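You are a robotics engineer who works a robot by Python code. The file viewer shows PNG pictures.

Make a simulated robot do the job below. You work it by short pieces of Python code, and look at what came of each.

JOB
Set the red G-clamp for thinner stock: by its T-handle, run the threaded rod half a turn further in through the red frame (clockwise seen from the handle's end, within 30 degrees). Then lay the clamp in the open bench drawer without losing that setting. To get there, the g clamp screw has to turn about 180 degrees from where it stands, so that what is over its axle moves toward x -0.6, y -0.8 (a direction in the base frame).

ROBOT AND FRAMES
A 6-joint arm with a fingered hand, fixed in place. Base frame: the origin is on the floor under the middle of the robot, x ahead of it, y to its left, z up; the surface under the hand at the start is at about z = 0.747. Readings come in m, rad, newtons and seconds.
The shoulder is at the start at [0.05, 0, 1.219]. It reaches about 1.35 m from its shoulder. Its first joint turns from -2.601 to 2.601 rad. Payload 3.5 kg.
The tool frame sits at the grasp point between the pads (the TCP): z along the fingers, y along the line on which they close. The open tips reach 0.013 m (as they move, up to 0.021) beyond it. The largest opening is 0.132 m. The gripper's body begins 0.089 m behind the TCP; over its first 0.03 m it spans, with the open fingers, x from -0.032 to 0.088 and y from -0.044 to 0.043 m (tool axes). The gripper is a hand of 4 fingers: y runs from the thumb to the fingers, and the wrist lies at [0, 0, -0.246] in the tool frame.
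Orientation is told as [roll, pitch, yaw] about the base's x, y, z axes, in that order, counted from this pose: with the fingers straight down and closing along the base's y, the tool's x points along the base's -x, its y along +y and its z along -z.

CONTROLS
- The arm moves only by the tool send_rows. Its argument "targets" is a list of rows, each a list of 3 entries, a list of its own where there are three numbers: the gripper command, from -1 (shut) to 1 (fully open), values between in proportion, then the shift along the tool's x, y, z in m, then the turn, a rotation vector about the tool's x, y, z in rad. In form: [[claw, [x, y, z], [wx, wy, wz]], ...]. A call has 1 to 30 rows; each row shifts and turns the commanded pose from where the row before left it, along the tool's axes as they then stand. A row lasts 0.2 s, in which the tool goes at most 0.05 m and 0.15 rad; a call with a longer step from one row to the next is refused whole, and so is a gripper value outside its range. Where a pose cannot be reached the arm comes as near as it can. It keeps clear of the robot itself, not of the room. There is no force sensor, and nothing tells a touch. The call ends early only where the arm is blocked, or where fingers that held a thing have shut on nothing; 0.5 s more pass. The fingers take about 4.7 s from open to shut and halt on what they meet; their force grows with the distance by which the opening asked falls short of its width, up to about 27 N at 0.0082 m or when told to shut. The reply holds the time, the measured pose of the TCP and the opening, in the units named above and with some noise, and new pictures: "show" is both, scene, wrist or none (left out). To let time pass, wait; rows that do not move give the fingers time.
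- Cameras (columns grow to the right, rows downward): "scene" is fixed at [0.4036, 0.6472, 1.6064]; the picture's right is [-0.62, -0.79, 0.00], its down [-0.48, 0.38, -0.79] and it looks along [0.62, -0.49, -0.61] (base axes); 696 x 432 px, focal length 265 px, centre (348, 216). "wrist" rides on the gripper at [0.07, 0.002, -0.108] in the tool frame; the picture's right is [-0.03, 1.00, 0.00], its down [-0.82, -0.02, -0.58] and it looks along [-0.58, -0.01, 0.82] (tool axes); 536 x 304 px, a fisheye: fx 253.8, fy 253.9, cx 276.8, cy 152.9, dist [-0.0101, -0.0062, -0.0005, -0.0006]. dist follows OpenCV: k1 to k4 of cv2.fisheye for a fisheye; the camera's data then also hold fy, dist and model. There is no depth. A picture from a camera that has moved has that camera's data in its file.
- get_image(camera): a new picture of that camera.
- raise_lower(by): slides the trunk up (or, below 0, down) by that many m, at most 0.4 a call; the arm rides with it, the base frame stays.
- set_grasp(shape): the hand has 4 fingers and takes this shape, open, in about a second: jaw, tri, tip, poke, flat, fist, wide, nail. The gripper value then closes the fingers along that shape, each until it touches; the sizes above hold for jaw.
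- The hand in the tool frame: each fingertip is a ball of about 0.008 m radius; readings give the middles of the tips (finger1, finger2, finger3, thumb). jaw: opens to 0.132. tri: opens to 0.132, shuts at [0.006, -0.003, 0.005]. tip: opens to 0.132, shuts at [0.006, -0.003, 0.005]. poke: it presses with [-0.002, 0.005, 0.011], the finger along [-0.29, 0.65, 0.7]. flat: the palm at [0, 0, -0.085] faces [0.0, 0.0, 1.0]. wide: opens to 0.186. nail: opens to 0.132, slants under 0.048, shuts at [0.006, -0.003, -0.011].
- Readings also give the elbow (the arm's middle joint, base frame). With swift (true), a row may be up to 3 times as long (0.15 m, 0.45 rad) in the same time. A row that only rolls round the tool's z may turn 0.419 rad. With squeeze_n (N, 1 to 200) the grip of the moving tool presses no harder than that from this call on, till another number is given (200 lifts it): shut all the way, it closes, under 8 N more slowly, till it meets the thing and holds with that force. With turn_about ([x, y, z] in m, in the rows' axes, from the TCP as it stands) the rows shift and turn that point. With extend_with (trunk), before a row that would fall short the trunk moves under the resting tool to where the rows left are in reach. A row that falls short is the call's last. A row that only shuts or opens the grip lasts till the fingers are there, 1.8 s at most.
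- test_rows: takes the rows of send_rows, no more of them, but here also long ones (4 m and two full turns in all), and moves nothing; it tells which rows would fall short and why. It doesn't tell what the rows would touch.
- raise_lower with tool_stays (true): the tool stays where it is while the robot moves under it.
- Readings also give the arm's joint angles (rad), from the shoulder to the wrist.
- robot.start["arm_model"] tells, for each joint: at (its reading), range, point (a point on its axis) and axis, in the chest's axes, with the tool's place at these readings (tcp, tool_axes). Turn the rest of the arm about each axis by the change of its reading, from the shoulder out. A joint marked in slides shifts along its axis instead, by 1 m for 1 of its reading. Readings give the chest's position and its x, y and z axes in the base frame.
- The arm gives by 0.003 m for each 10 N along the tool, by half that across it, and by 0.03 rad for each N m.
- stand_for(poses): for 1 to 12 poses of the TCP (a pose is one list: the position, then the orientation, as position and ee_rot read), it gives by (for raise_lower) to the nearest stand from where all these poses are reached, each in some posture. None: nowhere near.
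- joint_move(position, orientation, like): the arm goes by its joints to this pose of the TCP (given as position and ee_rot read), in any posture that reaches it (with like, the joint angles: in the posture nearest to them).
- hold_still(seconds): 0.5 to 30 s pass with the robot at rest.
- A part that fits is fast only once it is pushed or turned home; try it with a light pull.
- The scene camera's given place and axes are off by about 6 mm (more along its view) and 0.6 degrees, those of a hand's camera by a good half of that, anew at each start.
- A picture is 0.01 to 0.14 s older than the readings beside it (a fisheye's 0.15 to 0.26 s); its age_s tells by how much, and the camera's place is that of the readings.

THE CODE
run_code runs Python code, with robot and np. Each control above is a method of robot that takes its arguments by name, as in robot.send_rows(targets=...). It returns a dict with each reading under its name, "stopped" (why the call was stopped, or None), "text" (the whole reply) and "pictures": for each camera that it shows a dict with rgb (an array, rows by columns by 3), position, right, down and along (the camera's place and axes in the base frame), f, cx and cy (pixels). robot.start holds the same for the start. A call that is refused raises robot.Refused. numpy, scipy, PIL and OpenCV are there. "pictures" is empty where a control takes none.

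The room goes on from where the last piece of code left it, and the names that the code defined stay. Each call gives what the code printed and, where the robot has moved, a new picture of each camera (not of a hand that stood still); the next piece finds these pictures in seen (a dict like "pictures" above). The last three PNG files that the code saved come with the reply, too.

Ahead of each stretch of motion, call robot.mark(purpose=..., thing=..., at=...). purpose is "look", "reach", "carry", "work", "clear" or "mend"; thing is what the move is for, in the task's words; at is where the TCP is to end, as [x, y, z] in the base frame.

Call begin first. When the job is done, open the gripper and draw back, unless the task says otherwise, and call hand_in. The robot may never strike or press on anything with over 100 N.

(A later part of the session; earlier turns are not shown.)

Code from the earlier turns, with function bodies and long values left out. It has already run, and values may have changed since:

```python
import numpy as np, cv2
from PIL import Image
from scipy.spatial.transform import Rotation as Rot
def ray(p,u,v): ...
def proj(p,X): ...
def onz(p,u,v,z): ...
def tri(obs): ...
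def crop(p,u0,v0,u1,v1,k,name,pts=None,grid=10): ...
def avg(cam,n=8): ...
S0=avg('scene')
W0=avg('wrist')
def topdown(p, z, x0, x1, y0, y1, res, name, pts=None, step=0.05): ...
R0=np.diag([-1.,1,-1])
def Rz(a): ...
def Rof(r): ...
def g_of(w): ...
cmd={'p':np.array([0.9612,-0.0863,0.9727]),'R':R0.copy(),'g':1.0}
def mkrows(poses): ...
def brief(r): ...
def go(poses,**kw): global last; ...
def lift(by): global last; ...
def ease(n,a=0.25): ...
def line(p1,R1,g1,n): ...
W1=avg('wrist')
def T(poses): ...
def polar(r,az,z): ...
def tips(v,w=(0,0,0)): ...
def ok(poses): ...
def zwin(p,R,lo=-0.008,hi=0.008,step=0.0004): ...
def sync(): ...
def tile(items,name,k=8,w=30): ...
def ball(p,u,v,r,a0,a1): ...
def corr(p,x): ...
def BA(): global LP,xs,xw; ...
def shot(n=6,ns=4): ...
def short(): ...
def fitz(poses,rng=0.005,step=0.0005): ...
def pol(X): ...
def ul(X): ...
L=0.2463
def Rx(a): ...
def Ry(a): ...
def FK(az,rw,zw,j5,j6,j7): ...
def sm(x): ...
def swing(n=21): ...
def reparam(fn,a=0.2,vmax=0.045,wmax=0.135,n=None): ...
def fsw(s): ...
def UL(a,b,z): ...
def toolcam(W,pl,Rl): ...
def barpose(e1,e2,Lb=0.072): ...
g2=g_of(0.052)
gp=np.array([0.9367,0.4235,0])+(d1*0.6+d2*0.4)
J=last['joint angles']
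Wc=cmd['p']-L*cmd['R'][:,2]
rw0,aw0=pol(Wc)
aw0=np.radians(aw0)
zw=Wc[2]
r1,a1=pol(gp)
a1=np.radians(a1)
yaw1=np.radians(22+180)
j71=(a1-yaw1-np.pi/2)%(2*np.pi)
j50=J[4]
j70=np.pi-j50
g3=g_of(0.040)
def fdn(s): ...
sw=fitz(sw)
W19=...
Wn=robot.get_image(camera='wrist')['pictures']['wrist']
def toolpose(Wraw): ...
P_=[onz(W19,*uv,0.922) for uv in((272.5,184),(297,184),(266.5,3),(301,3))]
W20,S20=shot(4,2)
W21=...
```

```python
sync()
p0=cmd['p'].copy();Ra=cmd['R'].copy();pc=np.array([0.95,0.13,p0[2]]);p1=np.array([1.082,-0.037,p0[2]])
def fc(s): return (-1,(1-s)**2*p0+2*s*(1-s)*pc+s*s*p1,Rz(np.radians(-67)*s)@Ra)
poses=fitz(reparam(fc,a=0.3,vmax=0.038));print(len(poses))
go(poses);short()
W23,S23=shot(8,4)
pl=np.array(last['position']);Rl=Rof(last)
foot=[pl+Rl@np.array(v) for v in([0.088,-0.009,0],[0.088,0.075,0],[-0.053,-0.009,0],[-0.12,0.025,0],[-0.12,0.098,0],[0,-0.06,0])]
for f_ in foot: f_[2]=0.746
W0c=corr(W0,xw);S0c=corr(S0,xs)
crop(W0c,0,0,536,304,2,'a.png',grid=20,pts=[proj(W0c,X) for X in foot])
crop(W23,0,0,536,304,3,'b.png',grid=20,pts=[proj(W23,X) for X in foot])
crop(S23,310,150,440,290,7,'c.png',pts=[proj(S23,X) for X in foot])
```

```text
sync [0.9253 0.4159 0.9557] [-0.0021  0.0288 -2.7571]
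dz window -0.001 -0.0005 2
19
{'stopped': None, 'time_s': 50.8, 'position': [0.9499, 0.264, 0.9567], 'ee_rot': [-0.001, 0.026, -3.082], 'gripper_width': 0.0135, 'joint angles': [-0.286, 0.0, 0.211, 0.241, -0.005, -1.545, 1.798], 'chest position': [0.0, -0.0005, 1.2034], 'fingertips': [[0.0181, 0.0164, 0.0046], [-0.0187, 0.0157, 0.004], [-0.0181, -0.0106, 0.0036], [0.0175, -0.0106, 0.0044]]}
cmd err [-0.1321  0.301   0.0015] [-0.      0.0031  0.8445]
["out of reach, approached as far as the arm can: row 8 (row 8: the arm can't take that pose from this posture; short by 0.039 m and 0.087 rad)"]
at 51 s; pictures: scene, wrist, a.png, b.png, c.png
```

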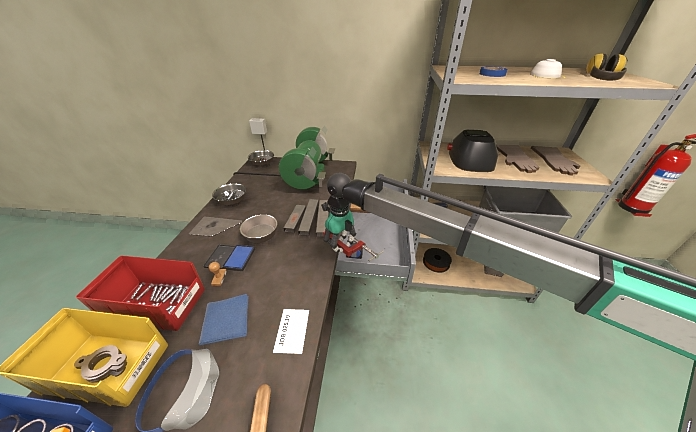

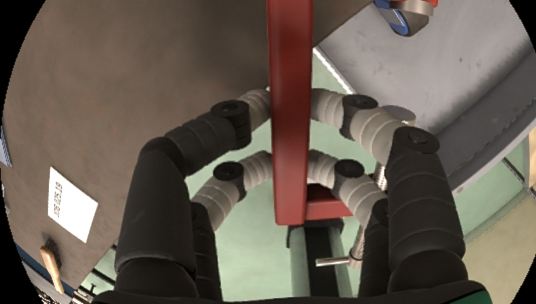

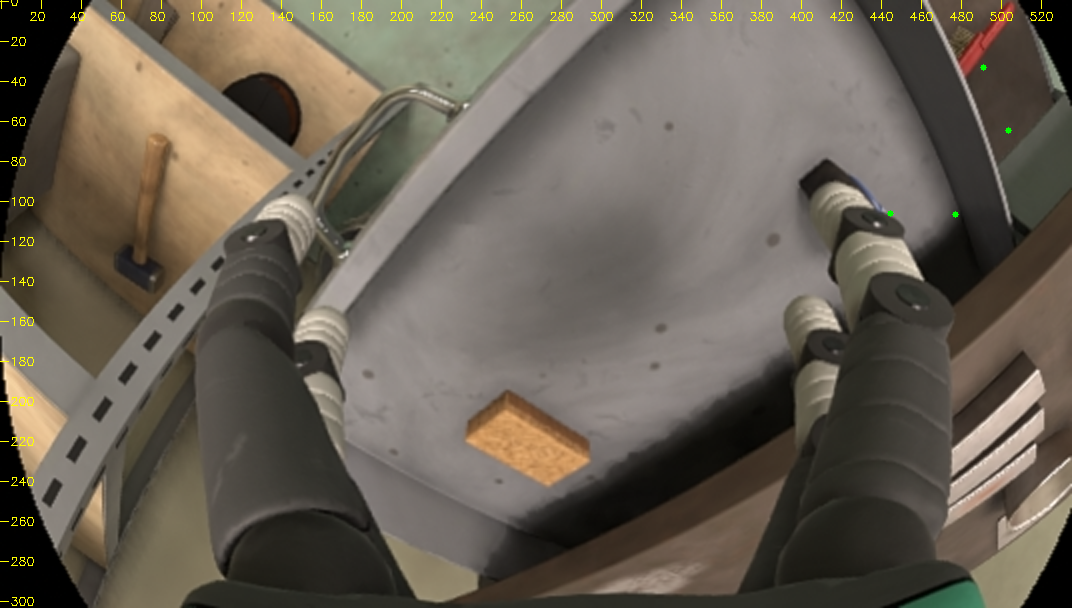

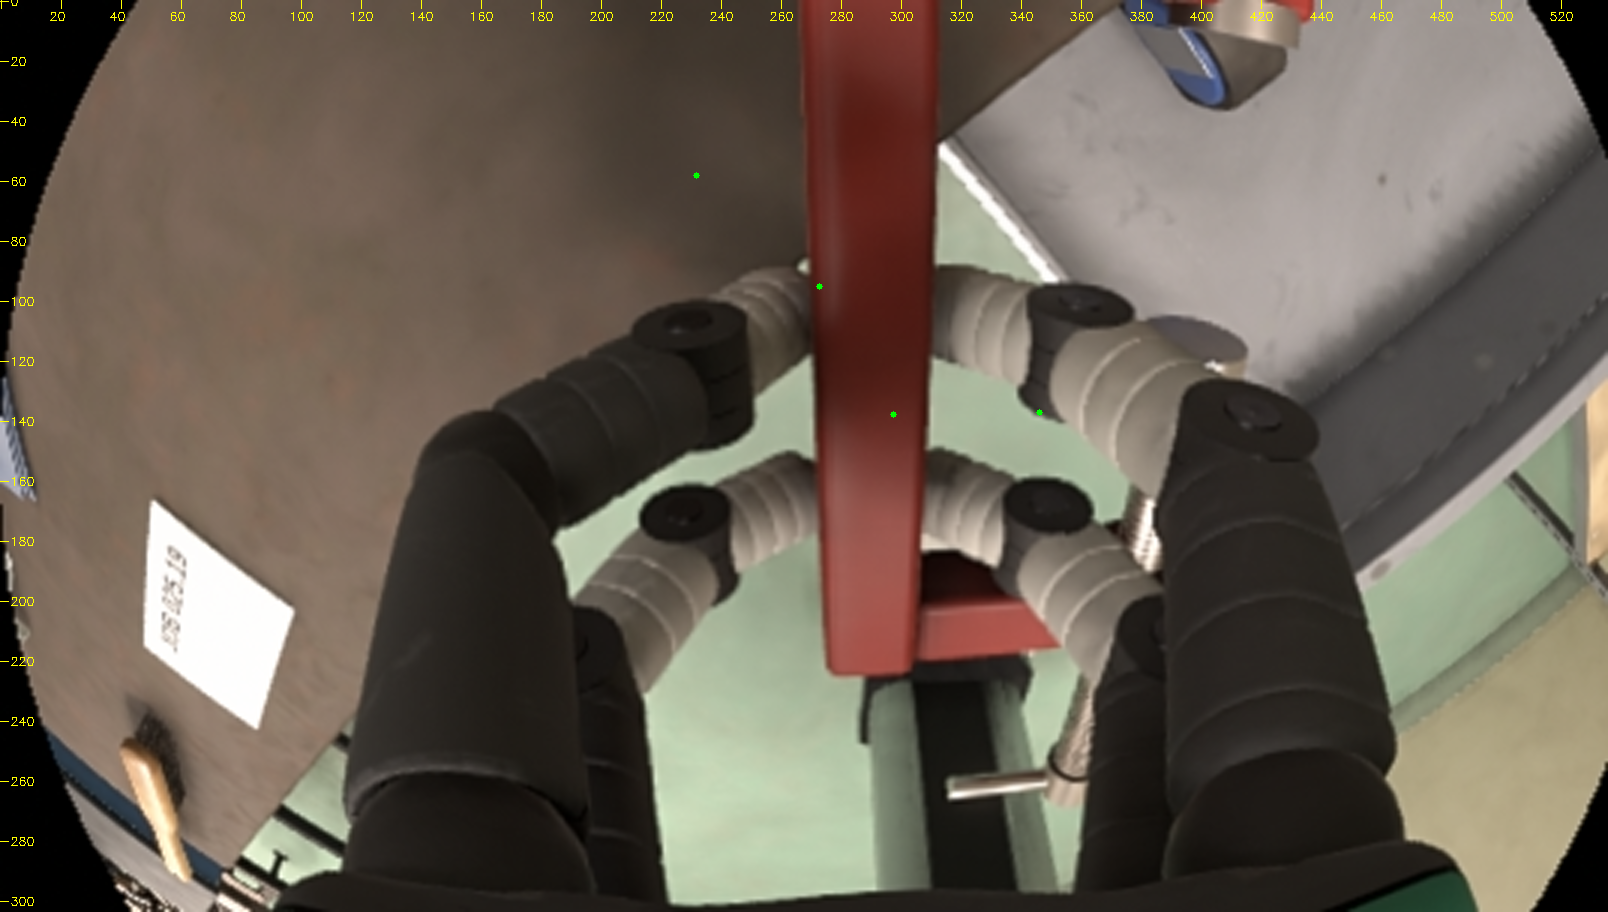

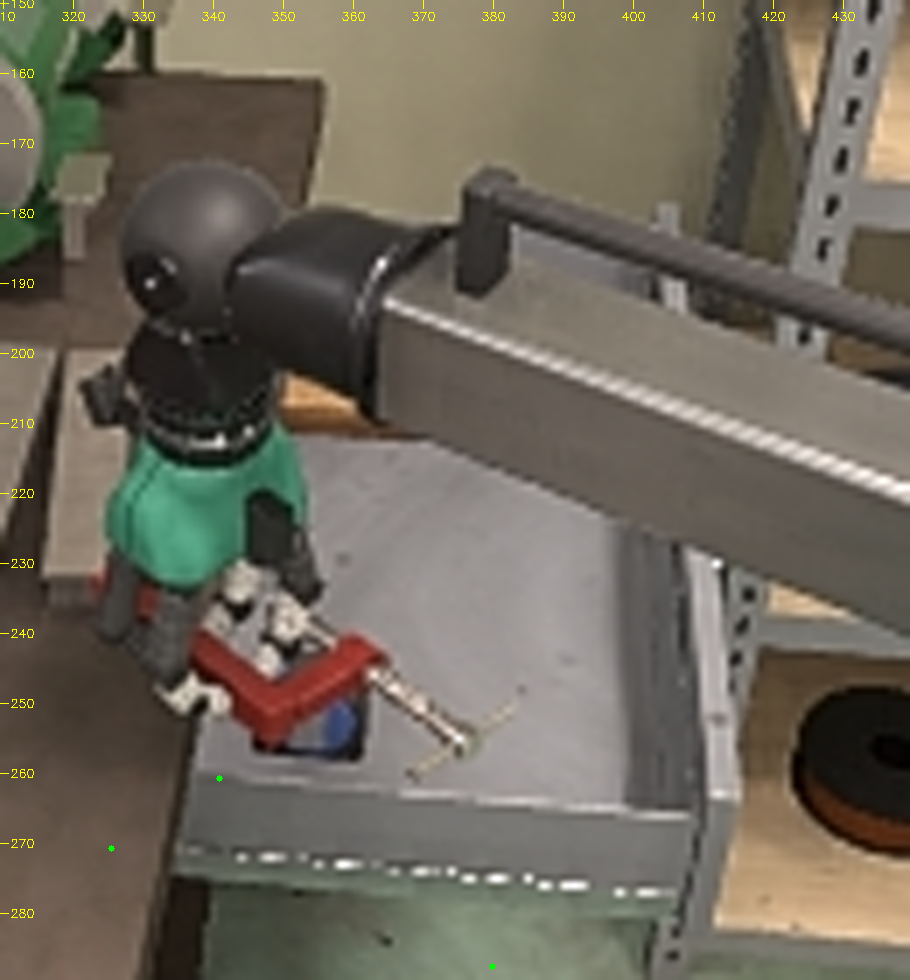

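```python
def fitz2(poses):
    out=[];c=0.;log=[]
    for g,q,Q in poses:
        d=[dz for dz in c+np.arange(-0.004,0.00401,0.0005) if ok(out+[(g,np.array(q)+[0,0,dz],Q)])]
        if not d: print('none',len(out),log); return None
        c=(min(d)+max(d))/2; log.append((round(c*1e3,1),round((max(d)-min(d))*1e3,1))); out.append((g,np.array(q)+[0,0,c],Q))
    print([(float(a),float(b)) for a,b in log]); return out
sync()
p0=cmd['p'].copy();Ra=cmd['R'].copy();pc=np.array([0.98,0.09,p0[2]]);p1=np.array([1.082,-0.037,p0[2]])
dy=(np.radians(135)-Rot.from_matrix(Ra@R0).as_euler('xyz')[2]+np.pi)%(2*np.pi)-np.pi;print(np.degrees(dy))
def fc(s): return (-1,(1-s)**2*p0+2*s*(1-s)*pc+s*s*p1,Rz(dy*s)@Ra)
poses=fitz2(reparam(fc,a=0.3,vmax=0.038))
if poses and ok(poses):
    go(poses);short()
    W23,S23=shot(8,4)
    pl=np.array(last['position']);Rl=Rof(last)
    foot=[pl+Rl@np.array(v) for v in([0.088,-0.009,0],[0.088,0.075,0],[-0.053,-0.009,0],[-0.12,0.025,0],[-0.12,0.098,0],[0,-0.06,0])]
    for f_ in foot: f_[2]=0.746
    crop(W0c,0,0,536,304,2,'a.png',grid=20,pts=[proj(W0c,X) for X in foot])
    crop(W23,0,0,536,304,3,'b.png',grid=20,pts=[proj(W23,X) for X in foot+[LP['spotA'],LP['spotB']]])
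    crop(S0c,310,150,440,290,7,'c.png',pts=[proj(S0c,X) for X in foot])
```

```text
sync [0.9475 0.2679 0.9588] [-0.0023  0.0287 -3.0831]
-48.35199447376646
[(0.3, 4.5), (-0.5, 4.5), (-0.2, 4.5), (-1.0, 4.5), (0.2, 4.5), (-0.0, 4.5), (-0.3, 4.5), (-1.0, 4.5), (-0.3, 4.5), (-1.0, 4.5), (-1.3, 4.5), (-1.5, 4.5), (-1.8, 4.5)]
{'stopped': None, 'time_s': 53.9, 'position': [1.08, -0.037, 0.9573], 'ee_rot': [0.002, 0.03, 2.358], 'gripper_width': 0.0135, 'joint angles': [0.031, 0.0, 0.258, 0.286, -0.019, -1.548, 2.321], 'chest position': [0.0001, -0.0006, 1.2038], 'fingertips': [[0.0181, 0.0164, 0.0046], [-0.0187, 0.0157, 0.004], [-0.0181, -0.0106, 0.0036], [0.0175, -0.0106, 0.0044]]}
cmd err [-0.002   0.      0.0003] [-0.004   0.0021  0.0017]
at 54 s; pictures: scene, wrist, a.png, b.png, c.png
```

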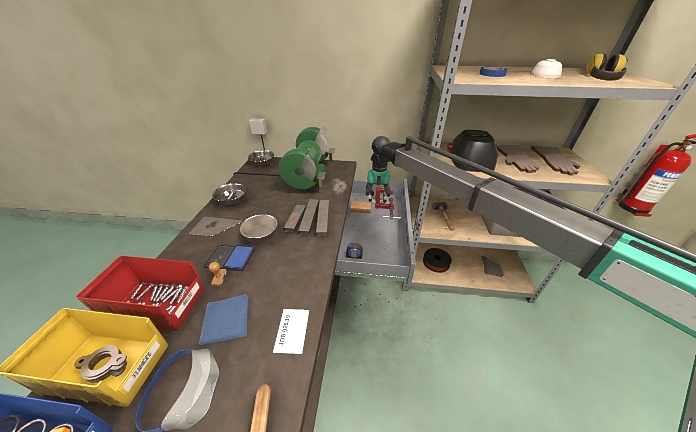

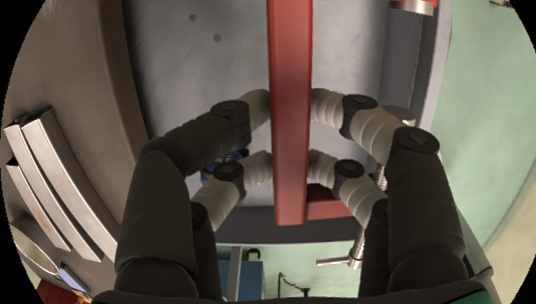

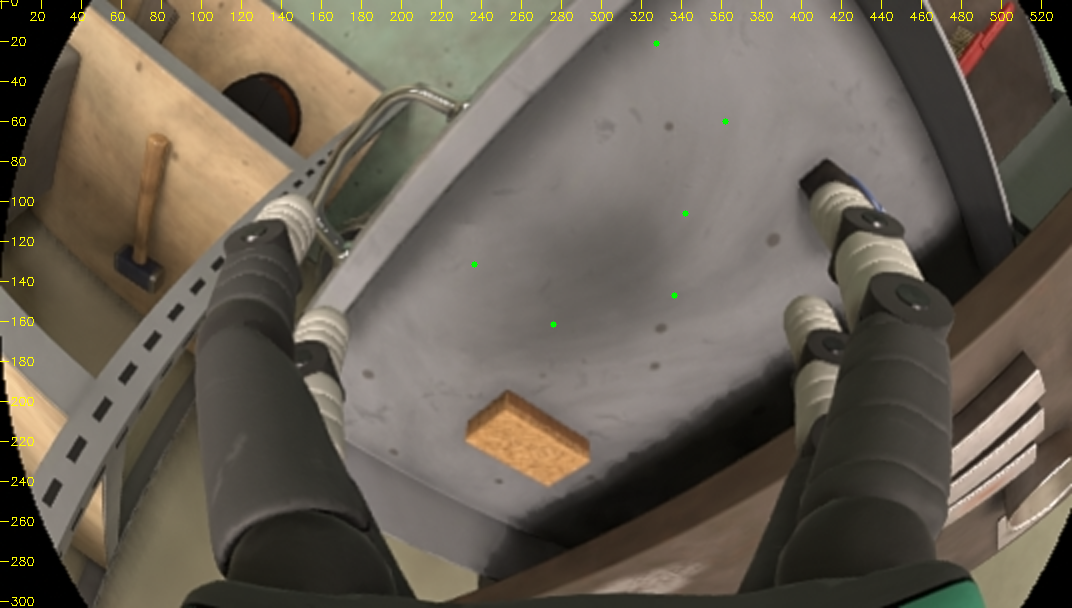

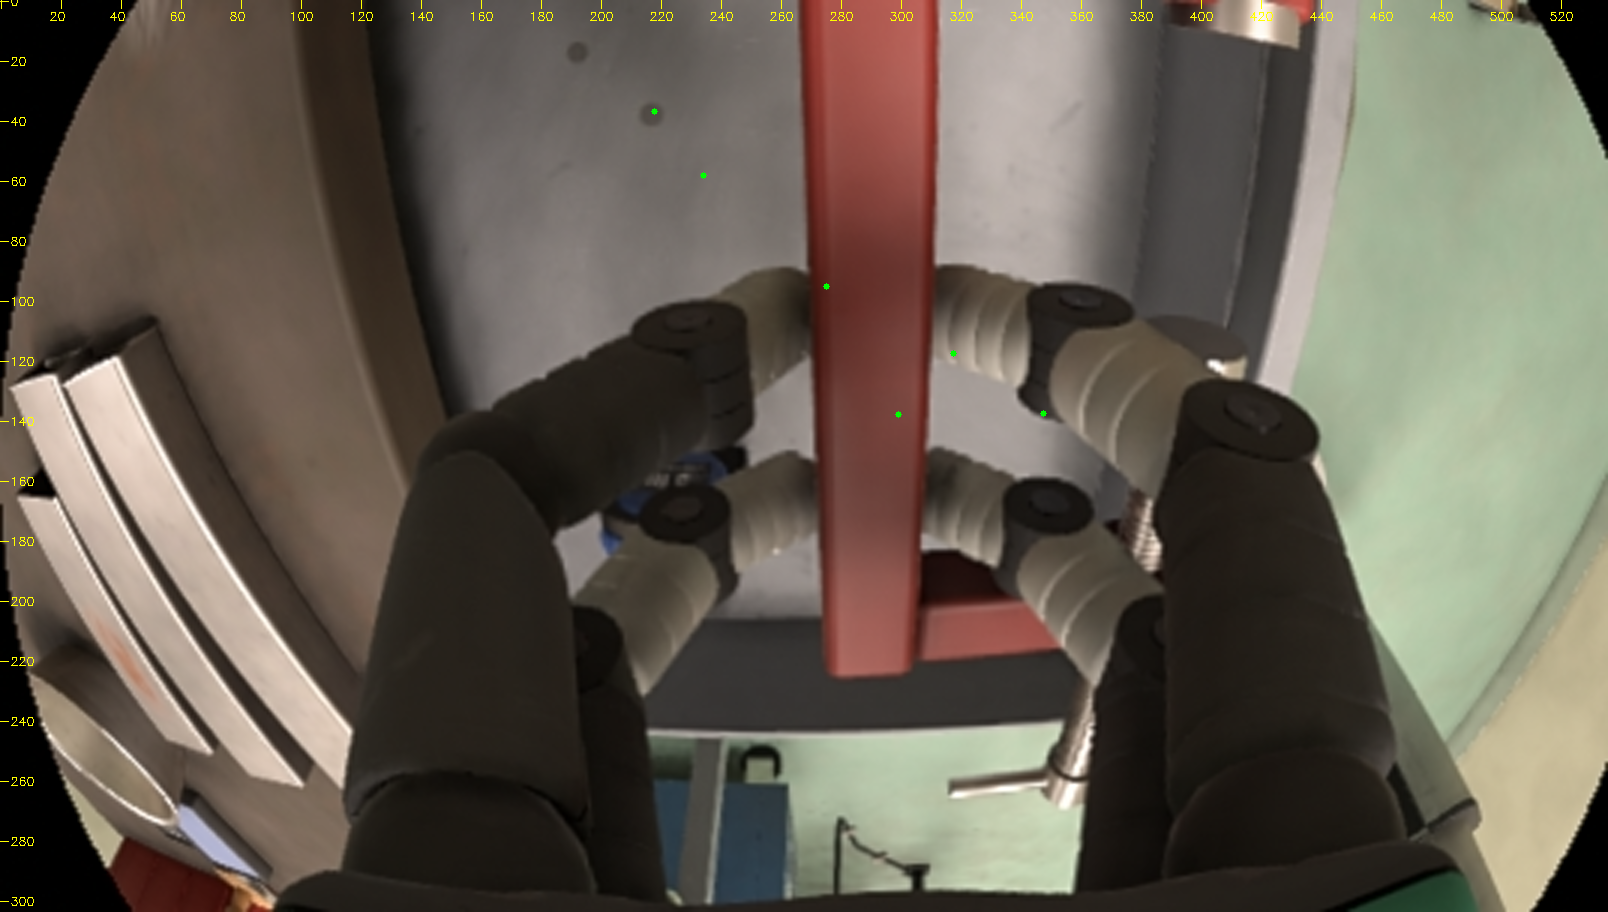

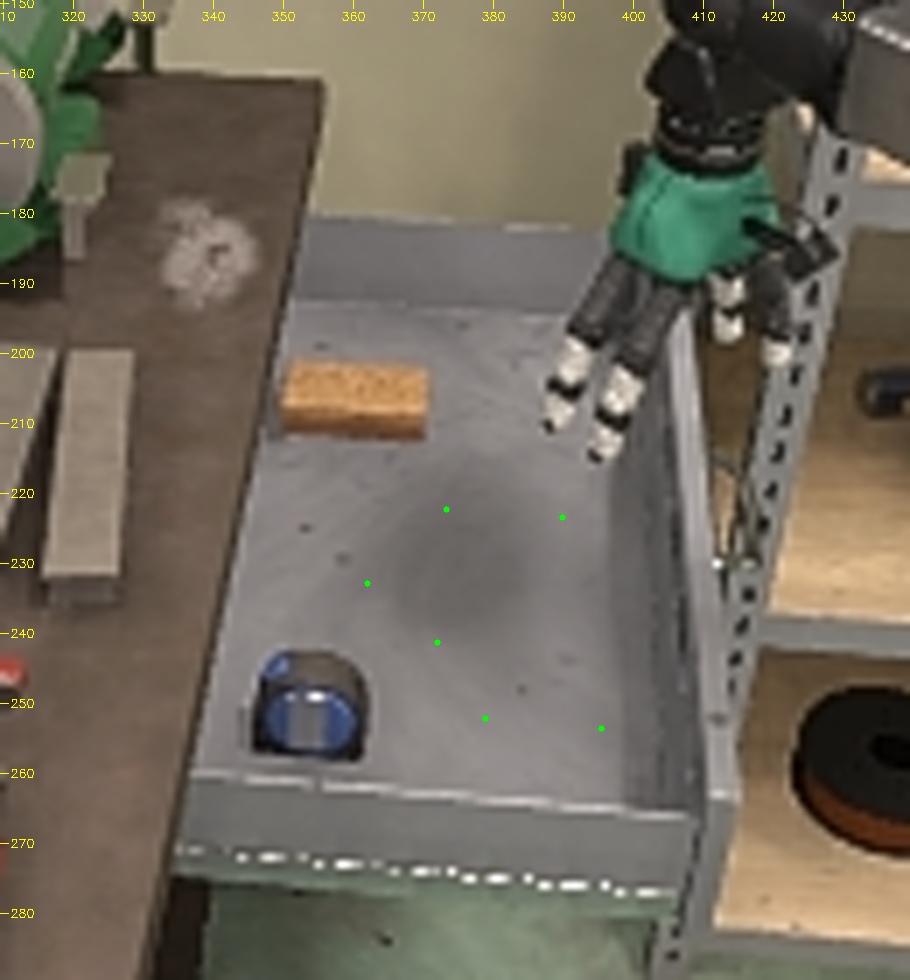

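```python
print(tri([(W0c,330,163.5),(W23,216.5,37.7)]),tri([(W0c,327,182.5),(W23,192,17),(corr(W1,xw),206.7,201.3)]))
lift(0.7640-last['position'][2]);short()
W24,S24=shot(8,4)
crop(W24,0,0,536,304,3,'a.png',grid=20)
tile([(W21,410,30),(W23,410,30),(W24,410,30),(W24,300,220),(W21,340,255),(W23,340,255),(W24,340,255),(W21,300,220)],'b.png',k=7)
crop(S24,310,150,440,290,7,'c.png')
```

```text
(array([ 1.1572, -0.0004,  0.7435]), [0.0009592929388880264, 0.0009592929388880625]) (array([ 1.1982, -0.0022,  0.7458]), [0.0005857021091412966, 0.002080575478270022, 0.00193486033363262])
{'stopped': None, 'time_s': 56.5, 'position': [1.081, -0.037, 0.7633], 'ee_rot': [0.0, 0.031, 2.363], 'gripper_width': 0.0131, 'joint angles': [0.031, 0.0, 0.258, 0.286, -0.021, -1.548, 2.321], 'chest position': [0.0011, 0.0007, 1.0102], 'fingertips': [[0.0181, 0.0164, 0.0046], [-0.0187, 0.0157, 0.004], [-0.0181, -0.0106, 0.0036], [0.0175, -0.0106, 0.0044]]}
cmd err [-0.001   0.     -0.0004]
at 57 s; pictures: scene, wrist, a.png, b.png, c.png
```

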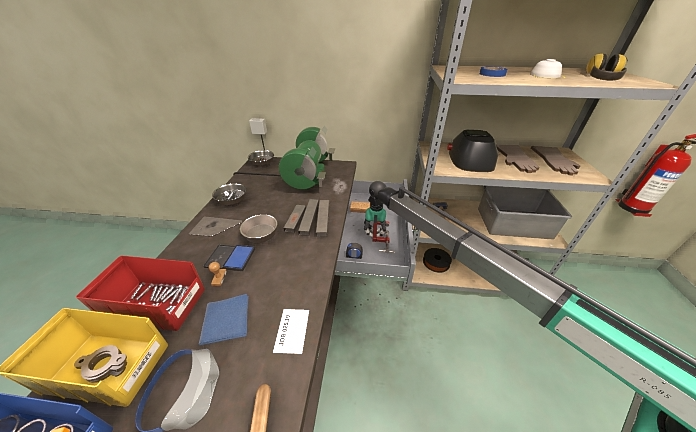

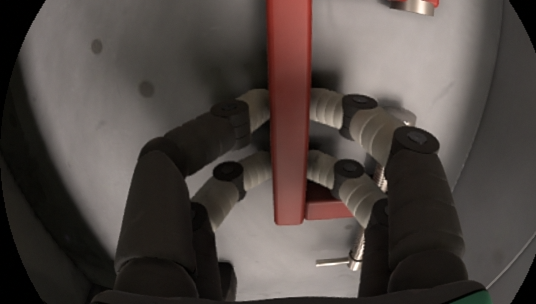

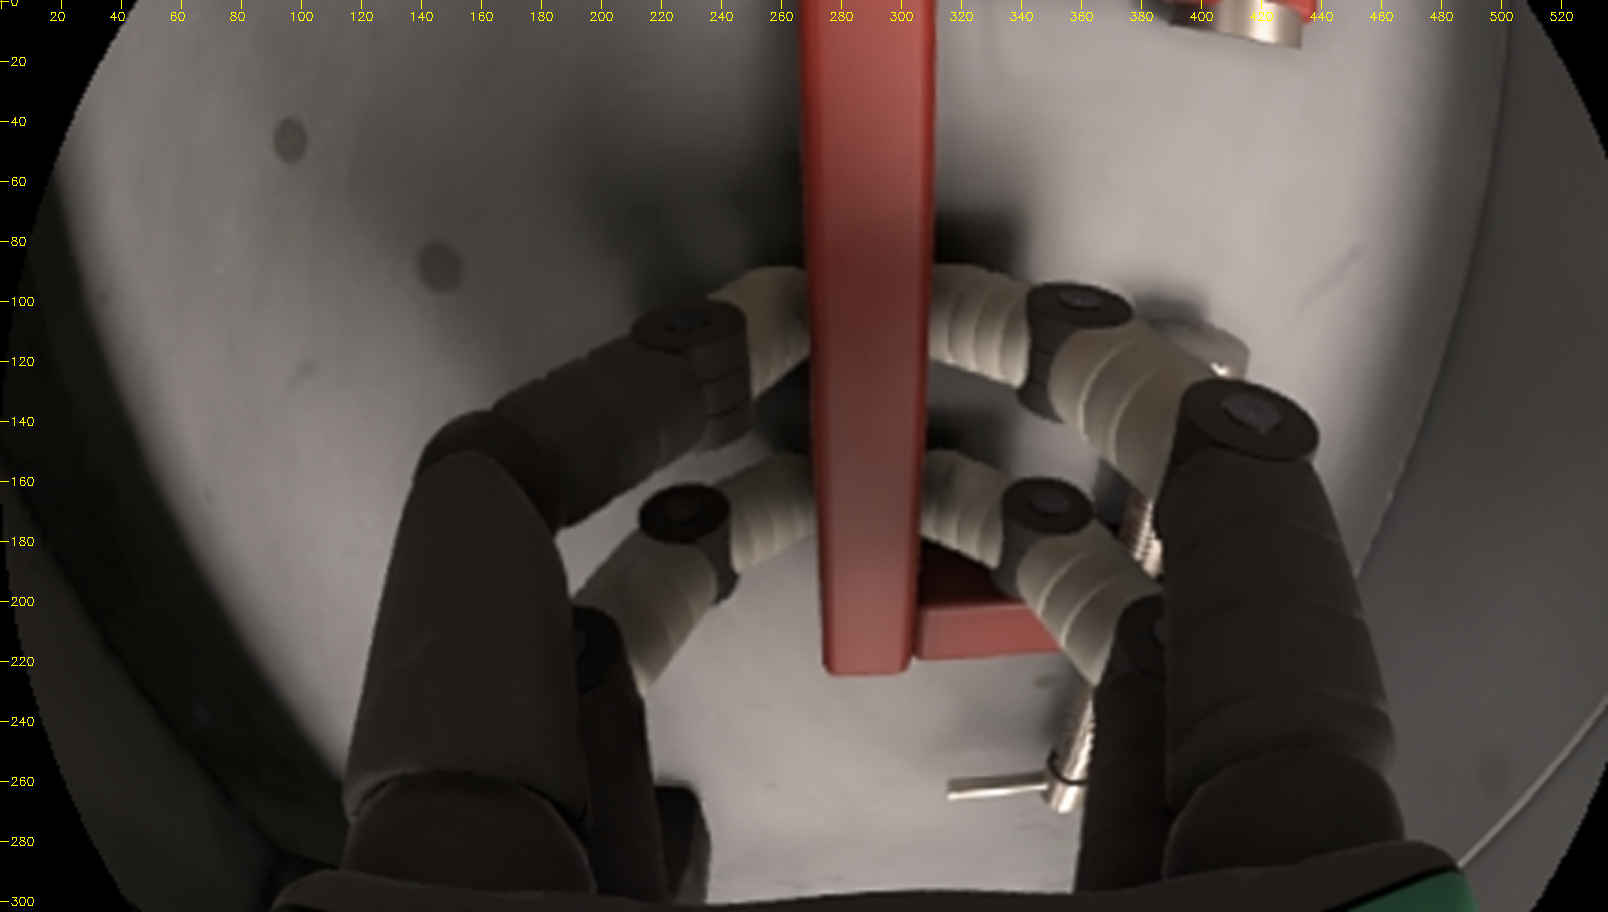

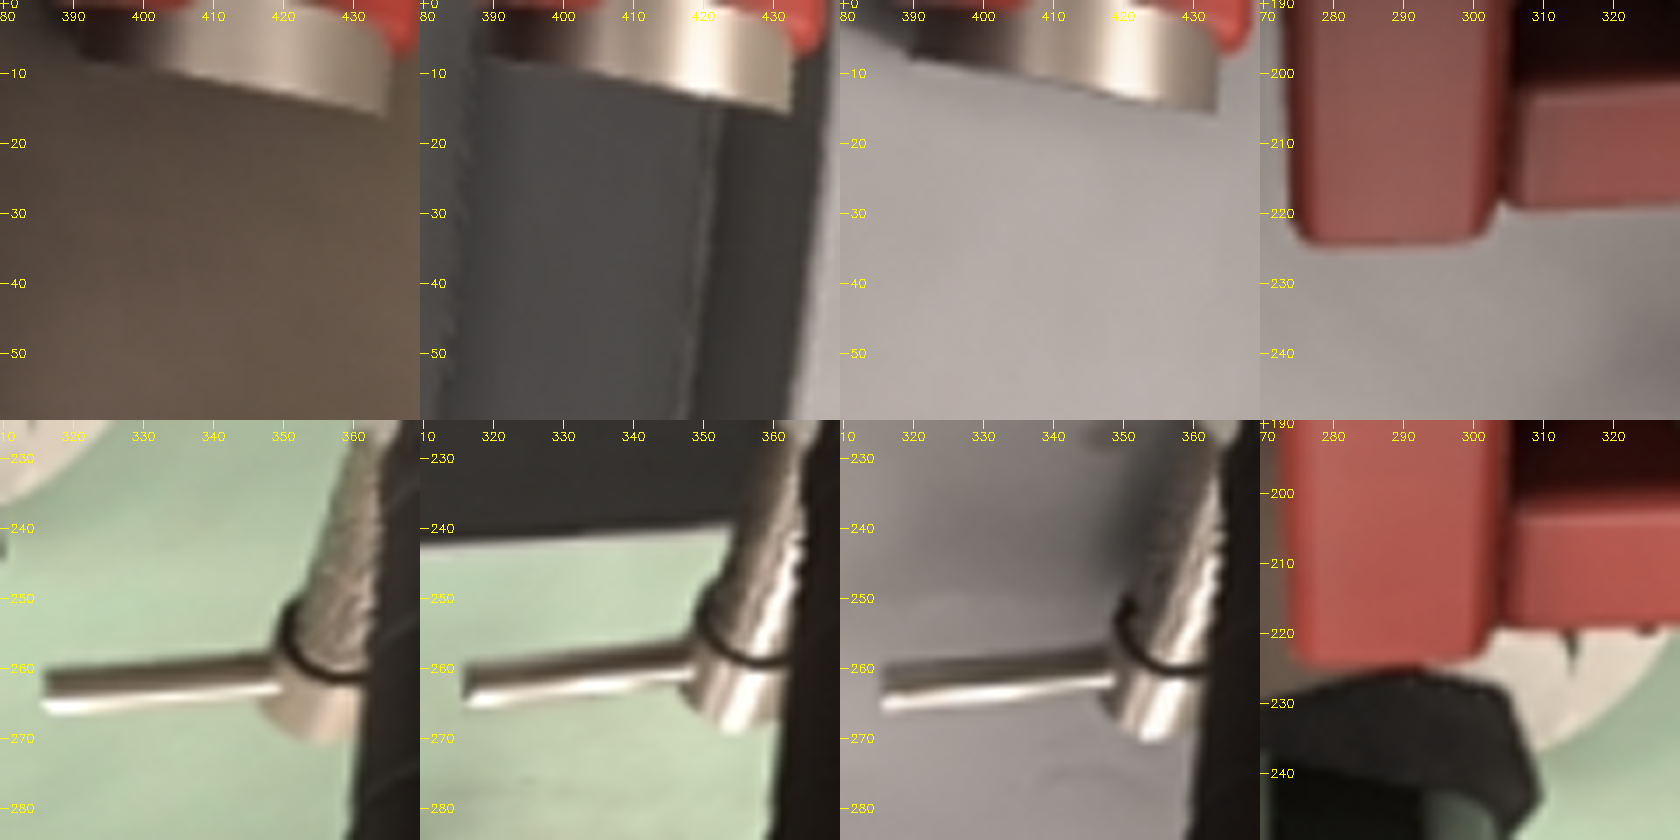

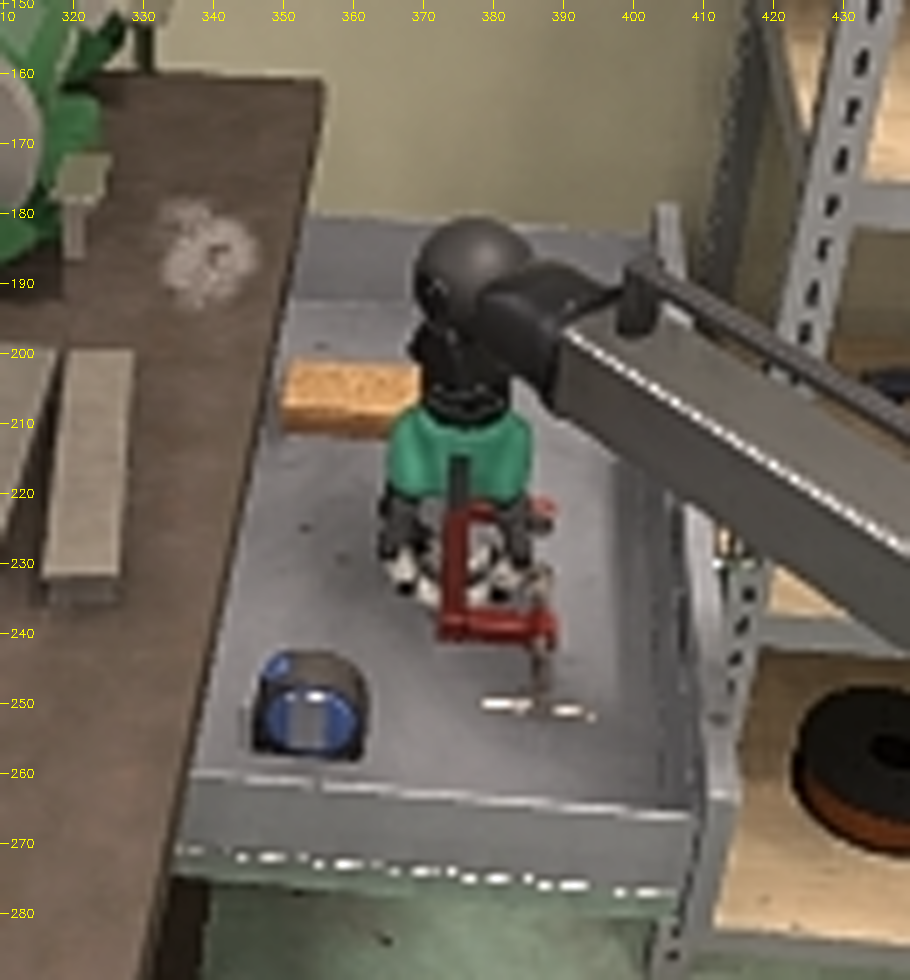

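```python
print(tri([(W24,145.7,88.7),(W23,216.5,37.7)]),tri([(W24,96.3,46),(W23,192,17)]))
robot.mark(purpose='clear',thing='red G-clamp',at=[1.081,-0.037,0.96])
go([(g_of(0.044),cmd['p'],cmd['R'])]);short()
W25,S25=shot(4,2);crop(W25,0,0,536,304,3,'a.png',grid=20)
if last['gripper_width']>0.035:
    lift(0.20);short()
    W26,S26=shot(8,8);crop(W26,170,0,410,200,6,'b.png');crop(S26,310,150,440,290,7,'c.png')
```

```text
(array([1.1567, 0.0009, 0.7432]), [0.000539341651697152, 0.0005393416516971488]) (array([1.2005, 0.0001, 0.7429]), [4.688329688163664e-05, 4.6883296881607634e-05])
{'stopped': None, 'time_s': 58.5, 'position': [1.0803, -0.038, 0.7623], 'ee_rot': [0.0, 0.031, 2.363], 'gripper_width': 0.0442, 'joint angles': [0.031, 0.0, 0.258, 0.286, -0.021, -1.548, 2.321], 'chest position': [0.0006, -0.0004, 1.0087], 'fingertips': [[0.0185, 0.0303, 0.0053], [-0.0179, 0.0297, 0.0052], [-0.018, -0.0299, 0.0051], [0.0176, -0.0304, 0.005]]}
cmd err [-0.0017 -0.001  -0.0014] [-0.0033 -0.0001  0.0067]
{'stopped': None, 'time_s': 61.2, 'position': [1.0811, -0.0379, 0.962], 'ee_rot': [0.0, 0.031, 2.363], 'gripper_width': 0.0442, 'joint angles': [0.031, 0.0, 0.258, 0.286, -0.021, -1.548, 2.32], 'chest position': [0.0008, -0.0011, 1.2086], 'fingertips': [[0.0185, 0.0303, 0.0053], [-0.0179, 0.0297, 0.0052], [-0.018, -0.0299, 0.0051], [0.0176, -0.0304, 0.005]]}
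cmd err [-0.0009 -0.0009 -0.0017]
at 61 s; pictures: scene, wrist, a.png, b.png, c.png
```

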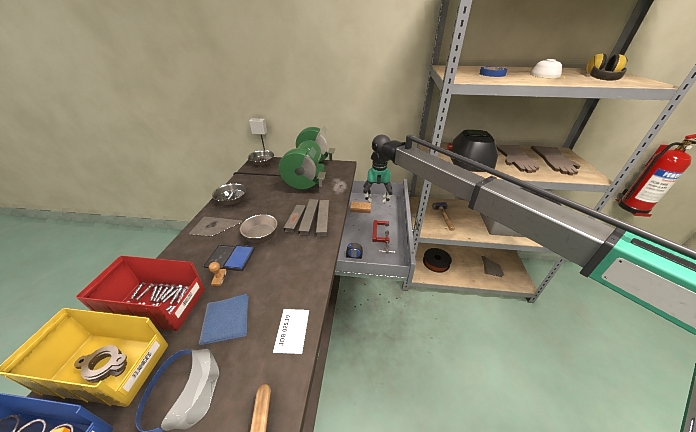

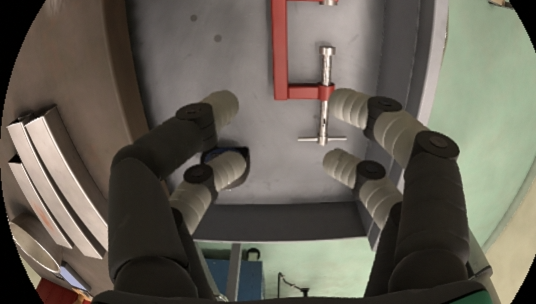

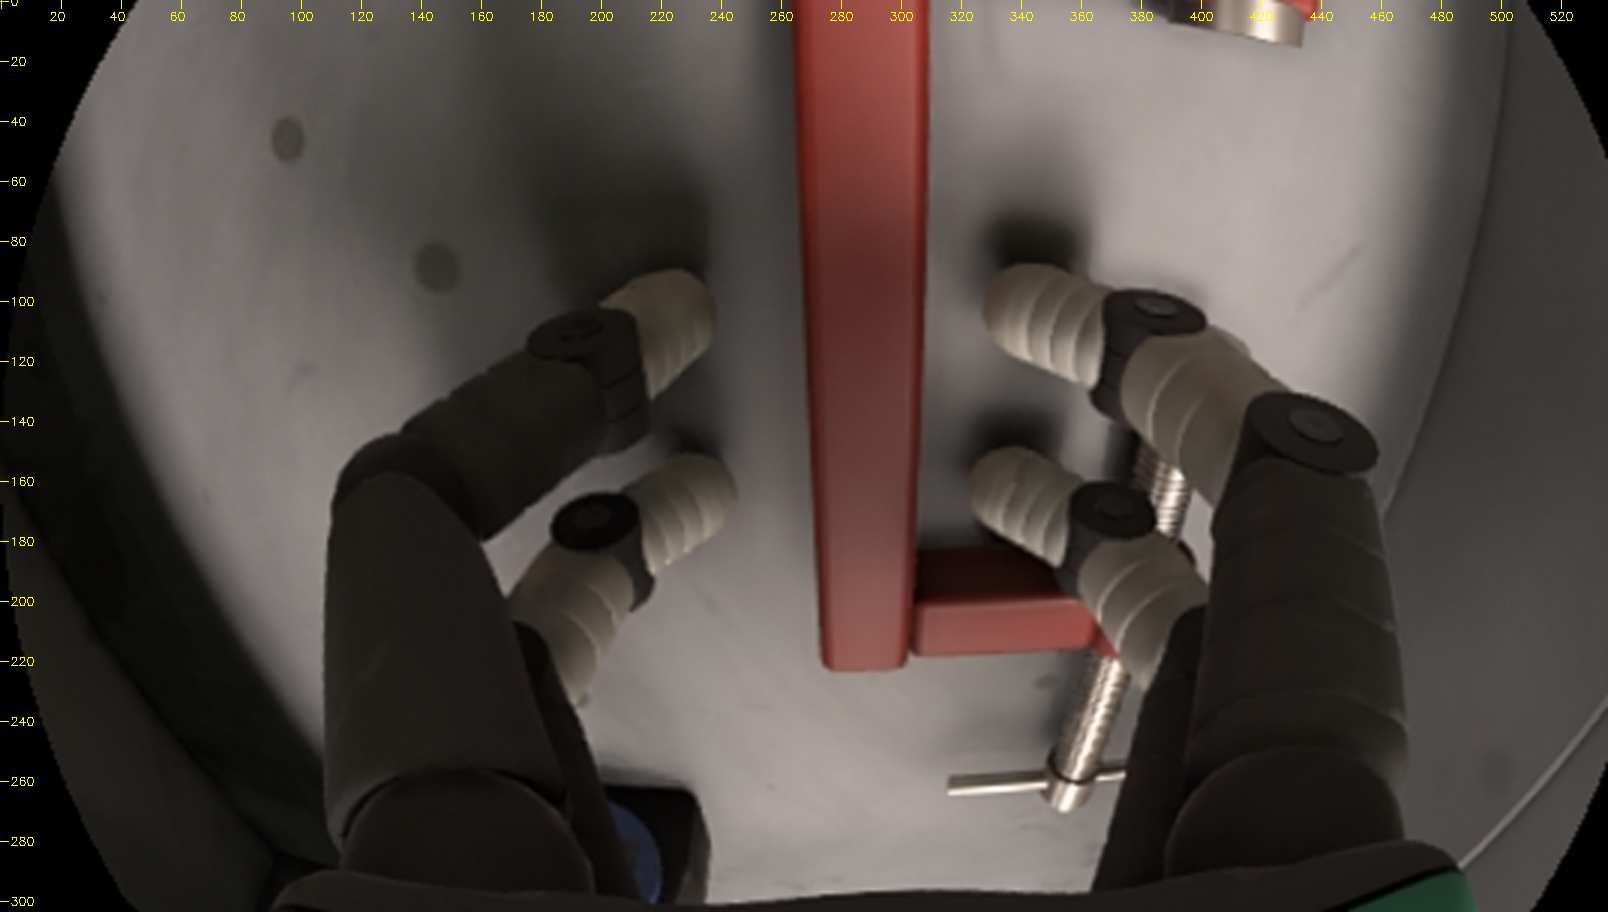

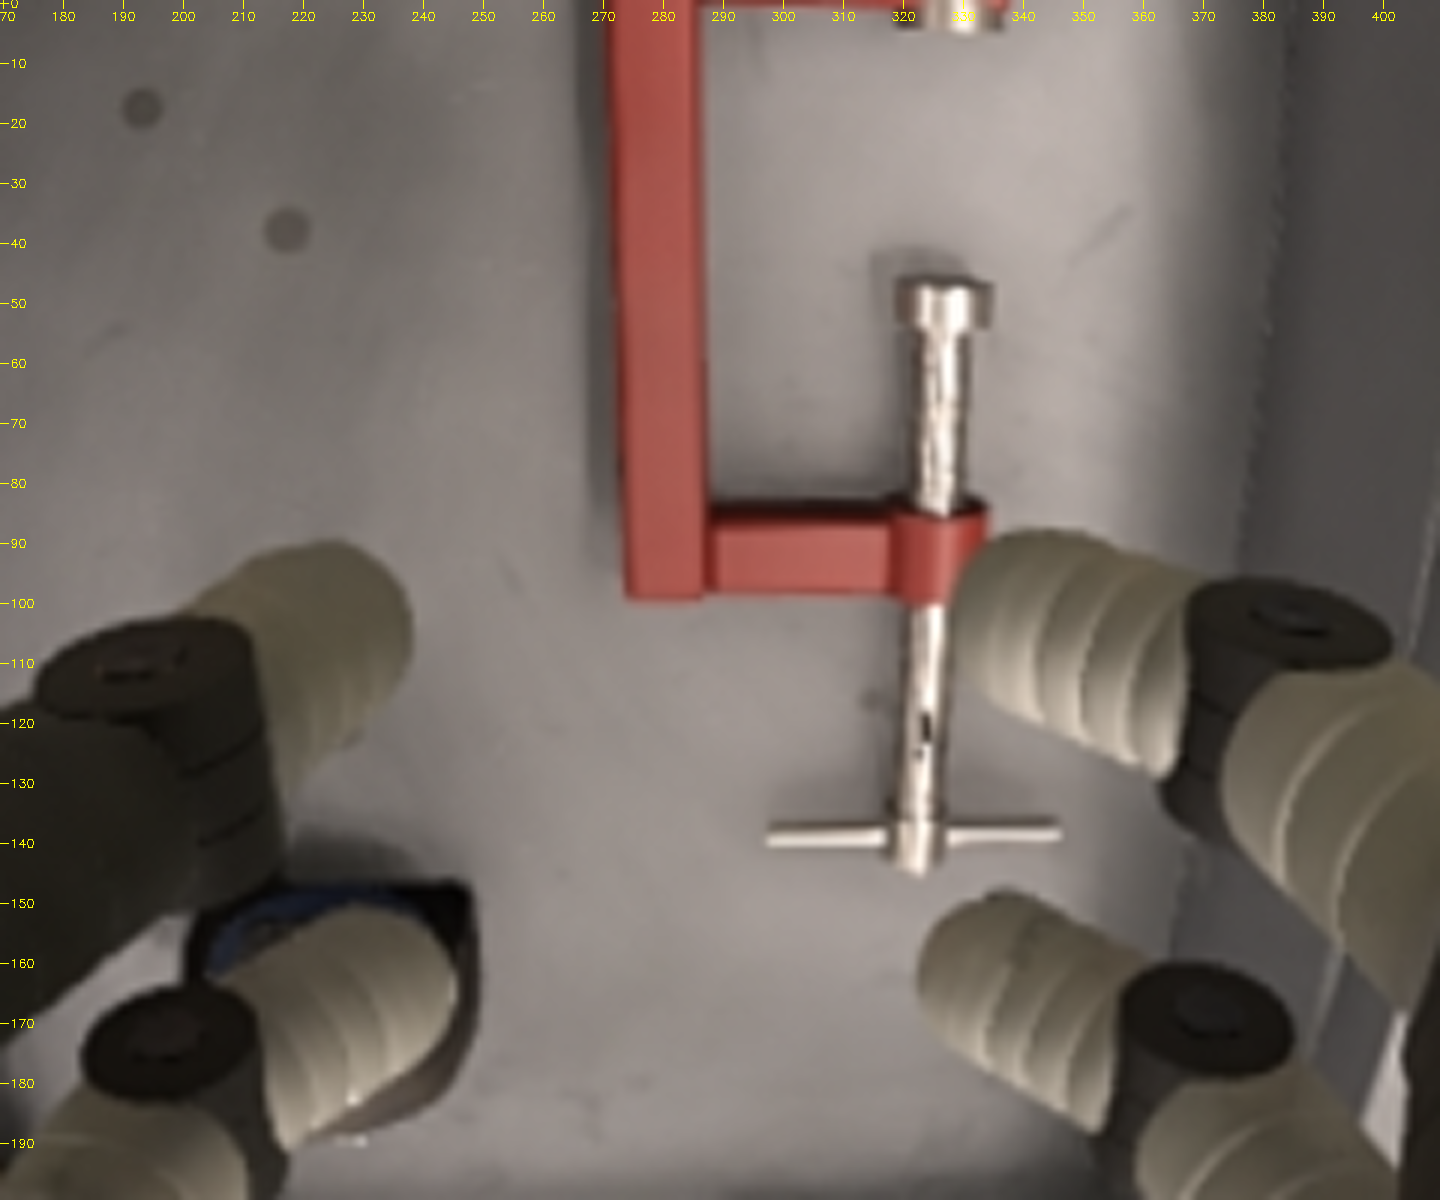

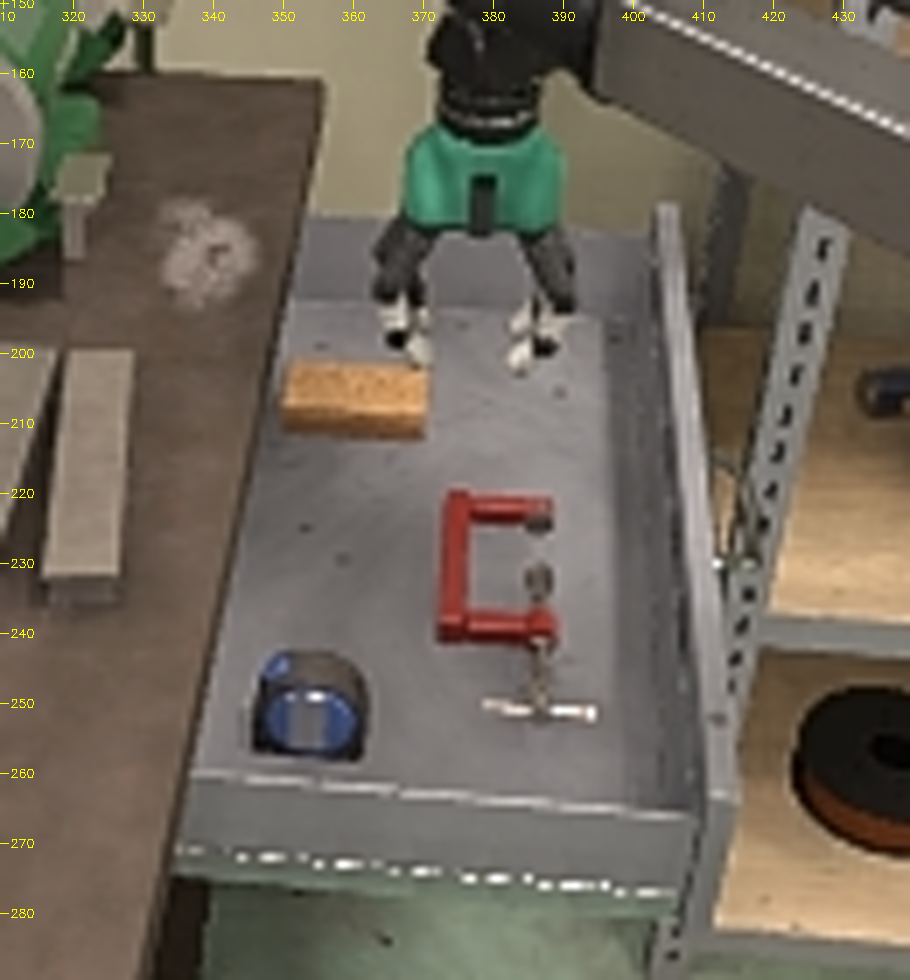

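```python
a=cv2.GaussianBlur(S0['rgb'].astype(np.float32),(3,3),0);b=cv2.GaussianBlur(S26['rgb'].astype(np.float32),(3,3),0)
d=np.clip(np.abs(a-b).max(2)*5,0,255).astype(np.uint8)
Image.fromarray(d).resize((1392,864)).save('a.png')
for n,w,s_ in(('barL',(297,139),(378.3,250.3)),('barR',(346.3,137.8),(394.7,251.3))): print(n,tri([(W26,*w),(S26,*s_)]))
```

```text
barL (array([0.9806, 0.0305, 0.7555]), [0.0007337233154424943, 0.0007337233154425998])
barR (array([ 0.9304, -0.022 ,  0.7564]), [0.001044223190432823, 0.0010442231904329153])
at 61 s; pictures: a.png
```

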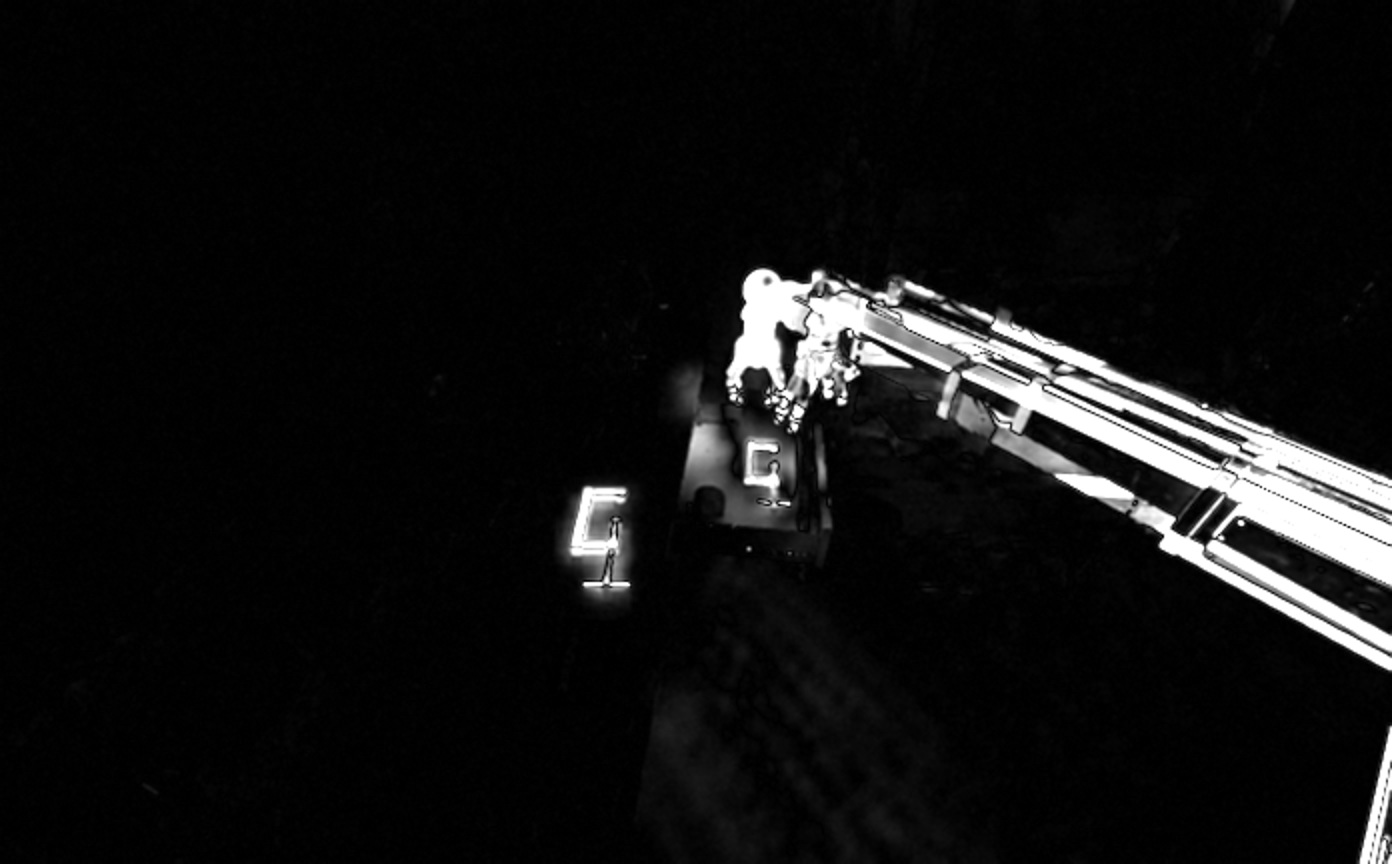

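Request:
hand_in()

```text
Handed in.
```

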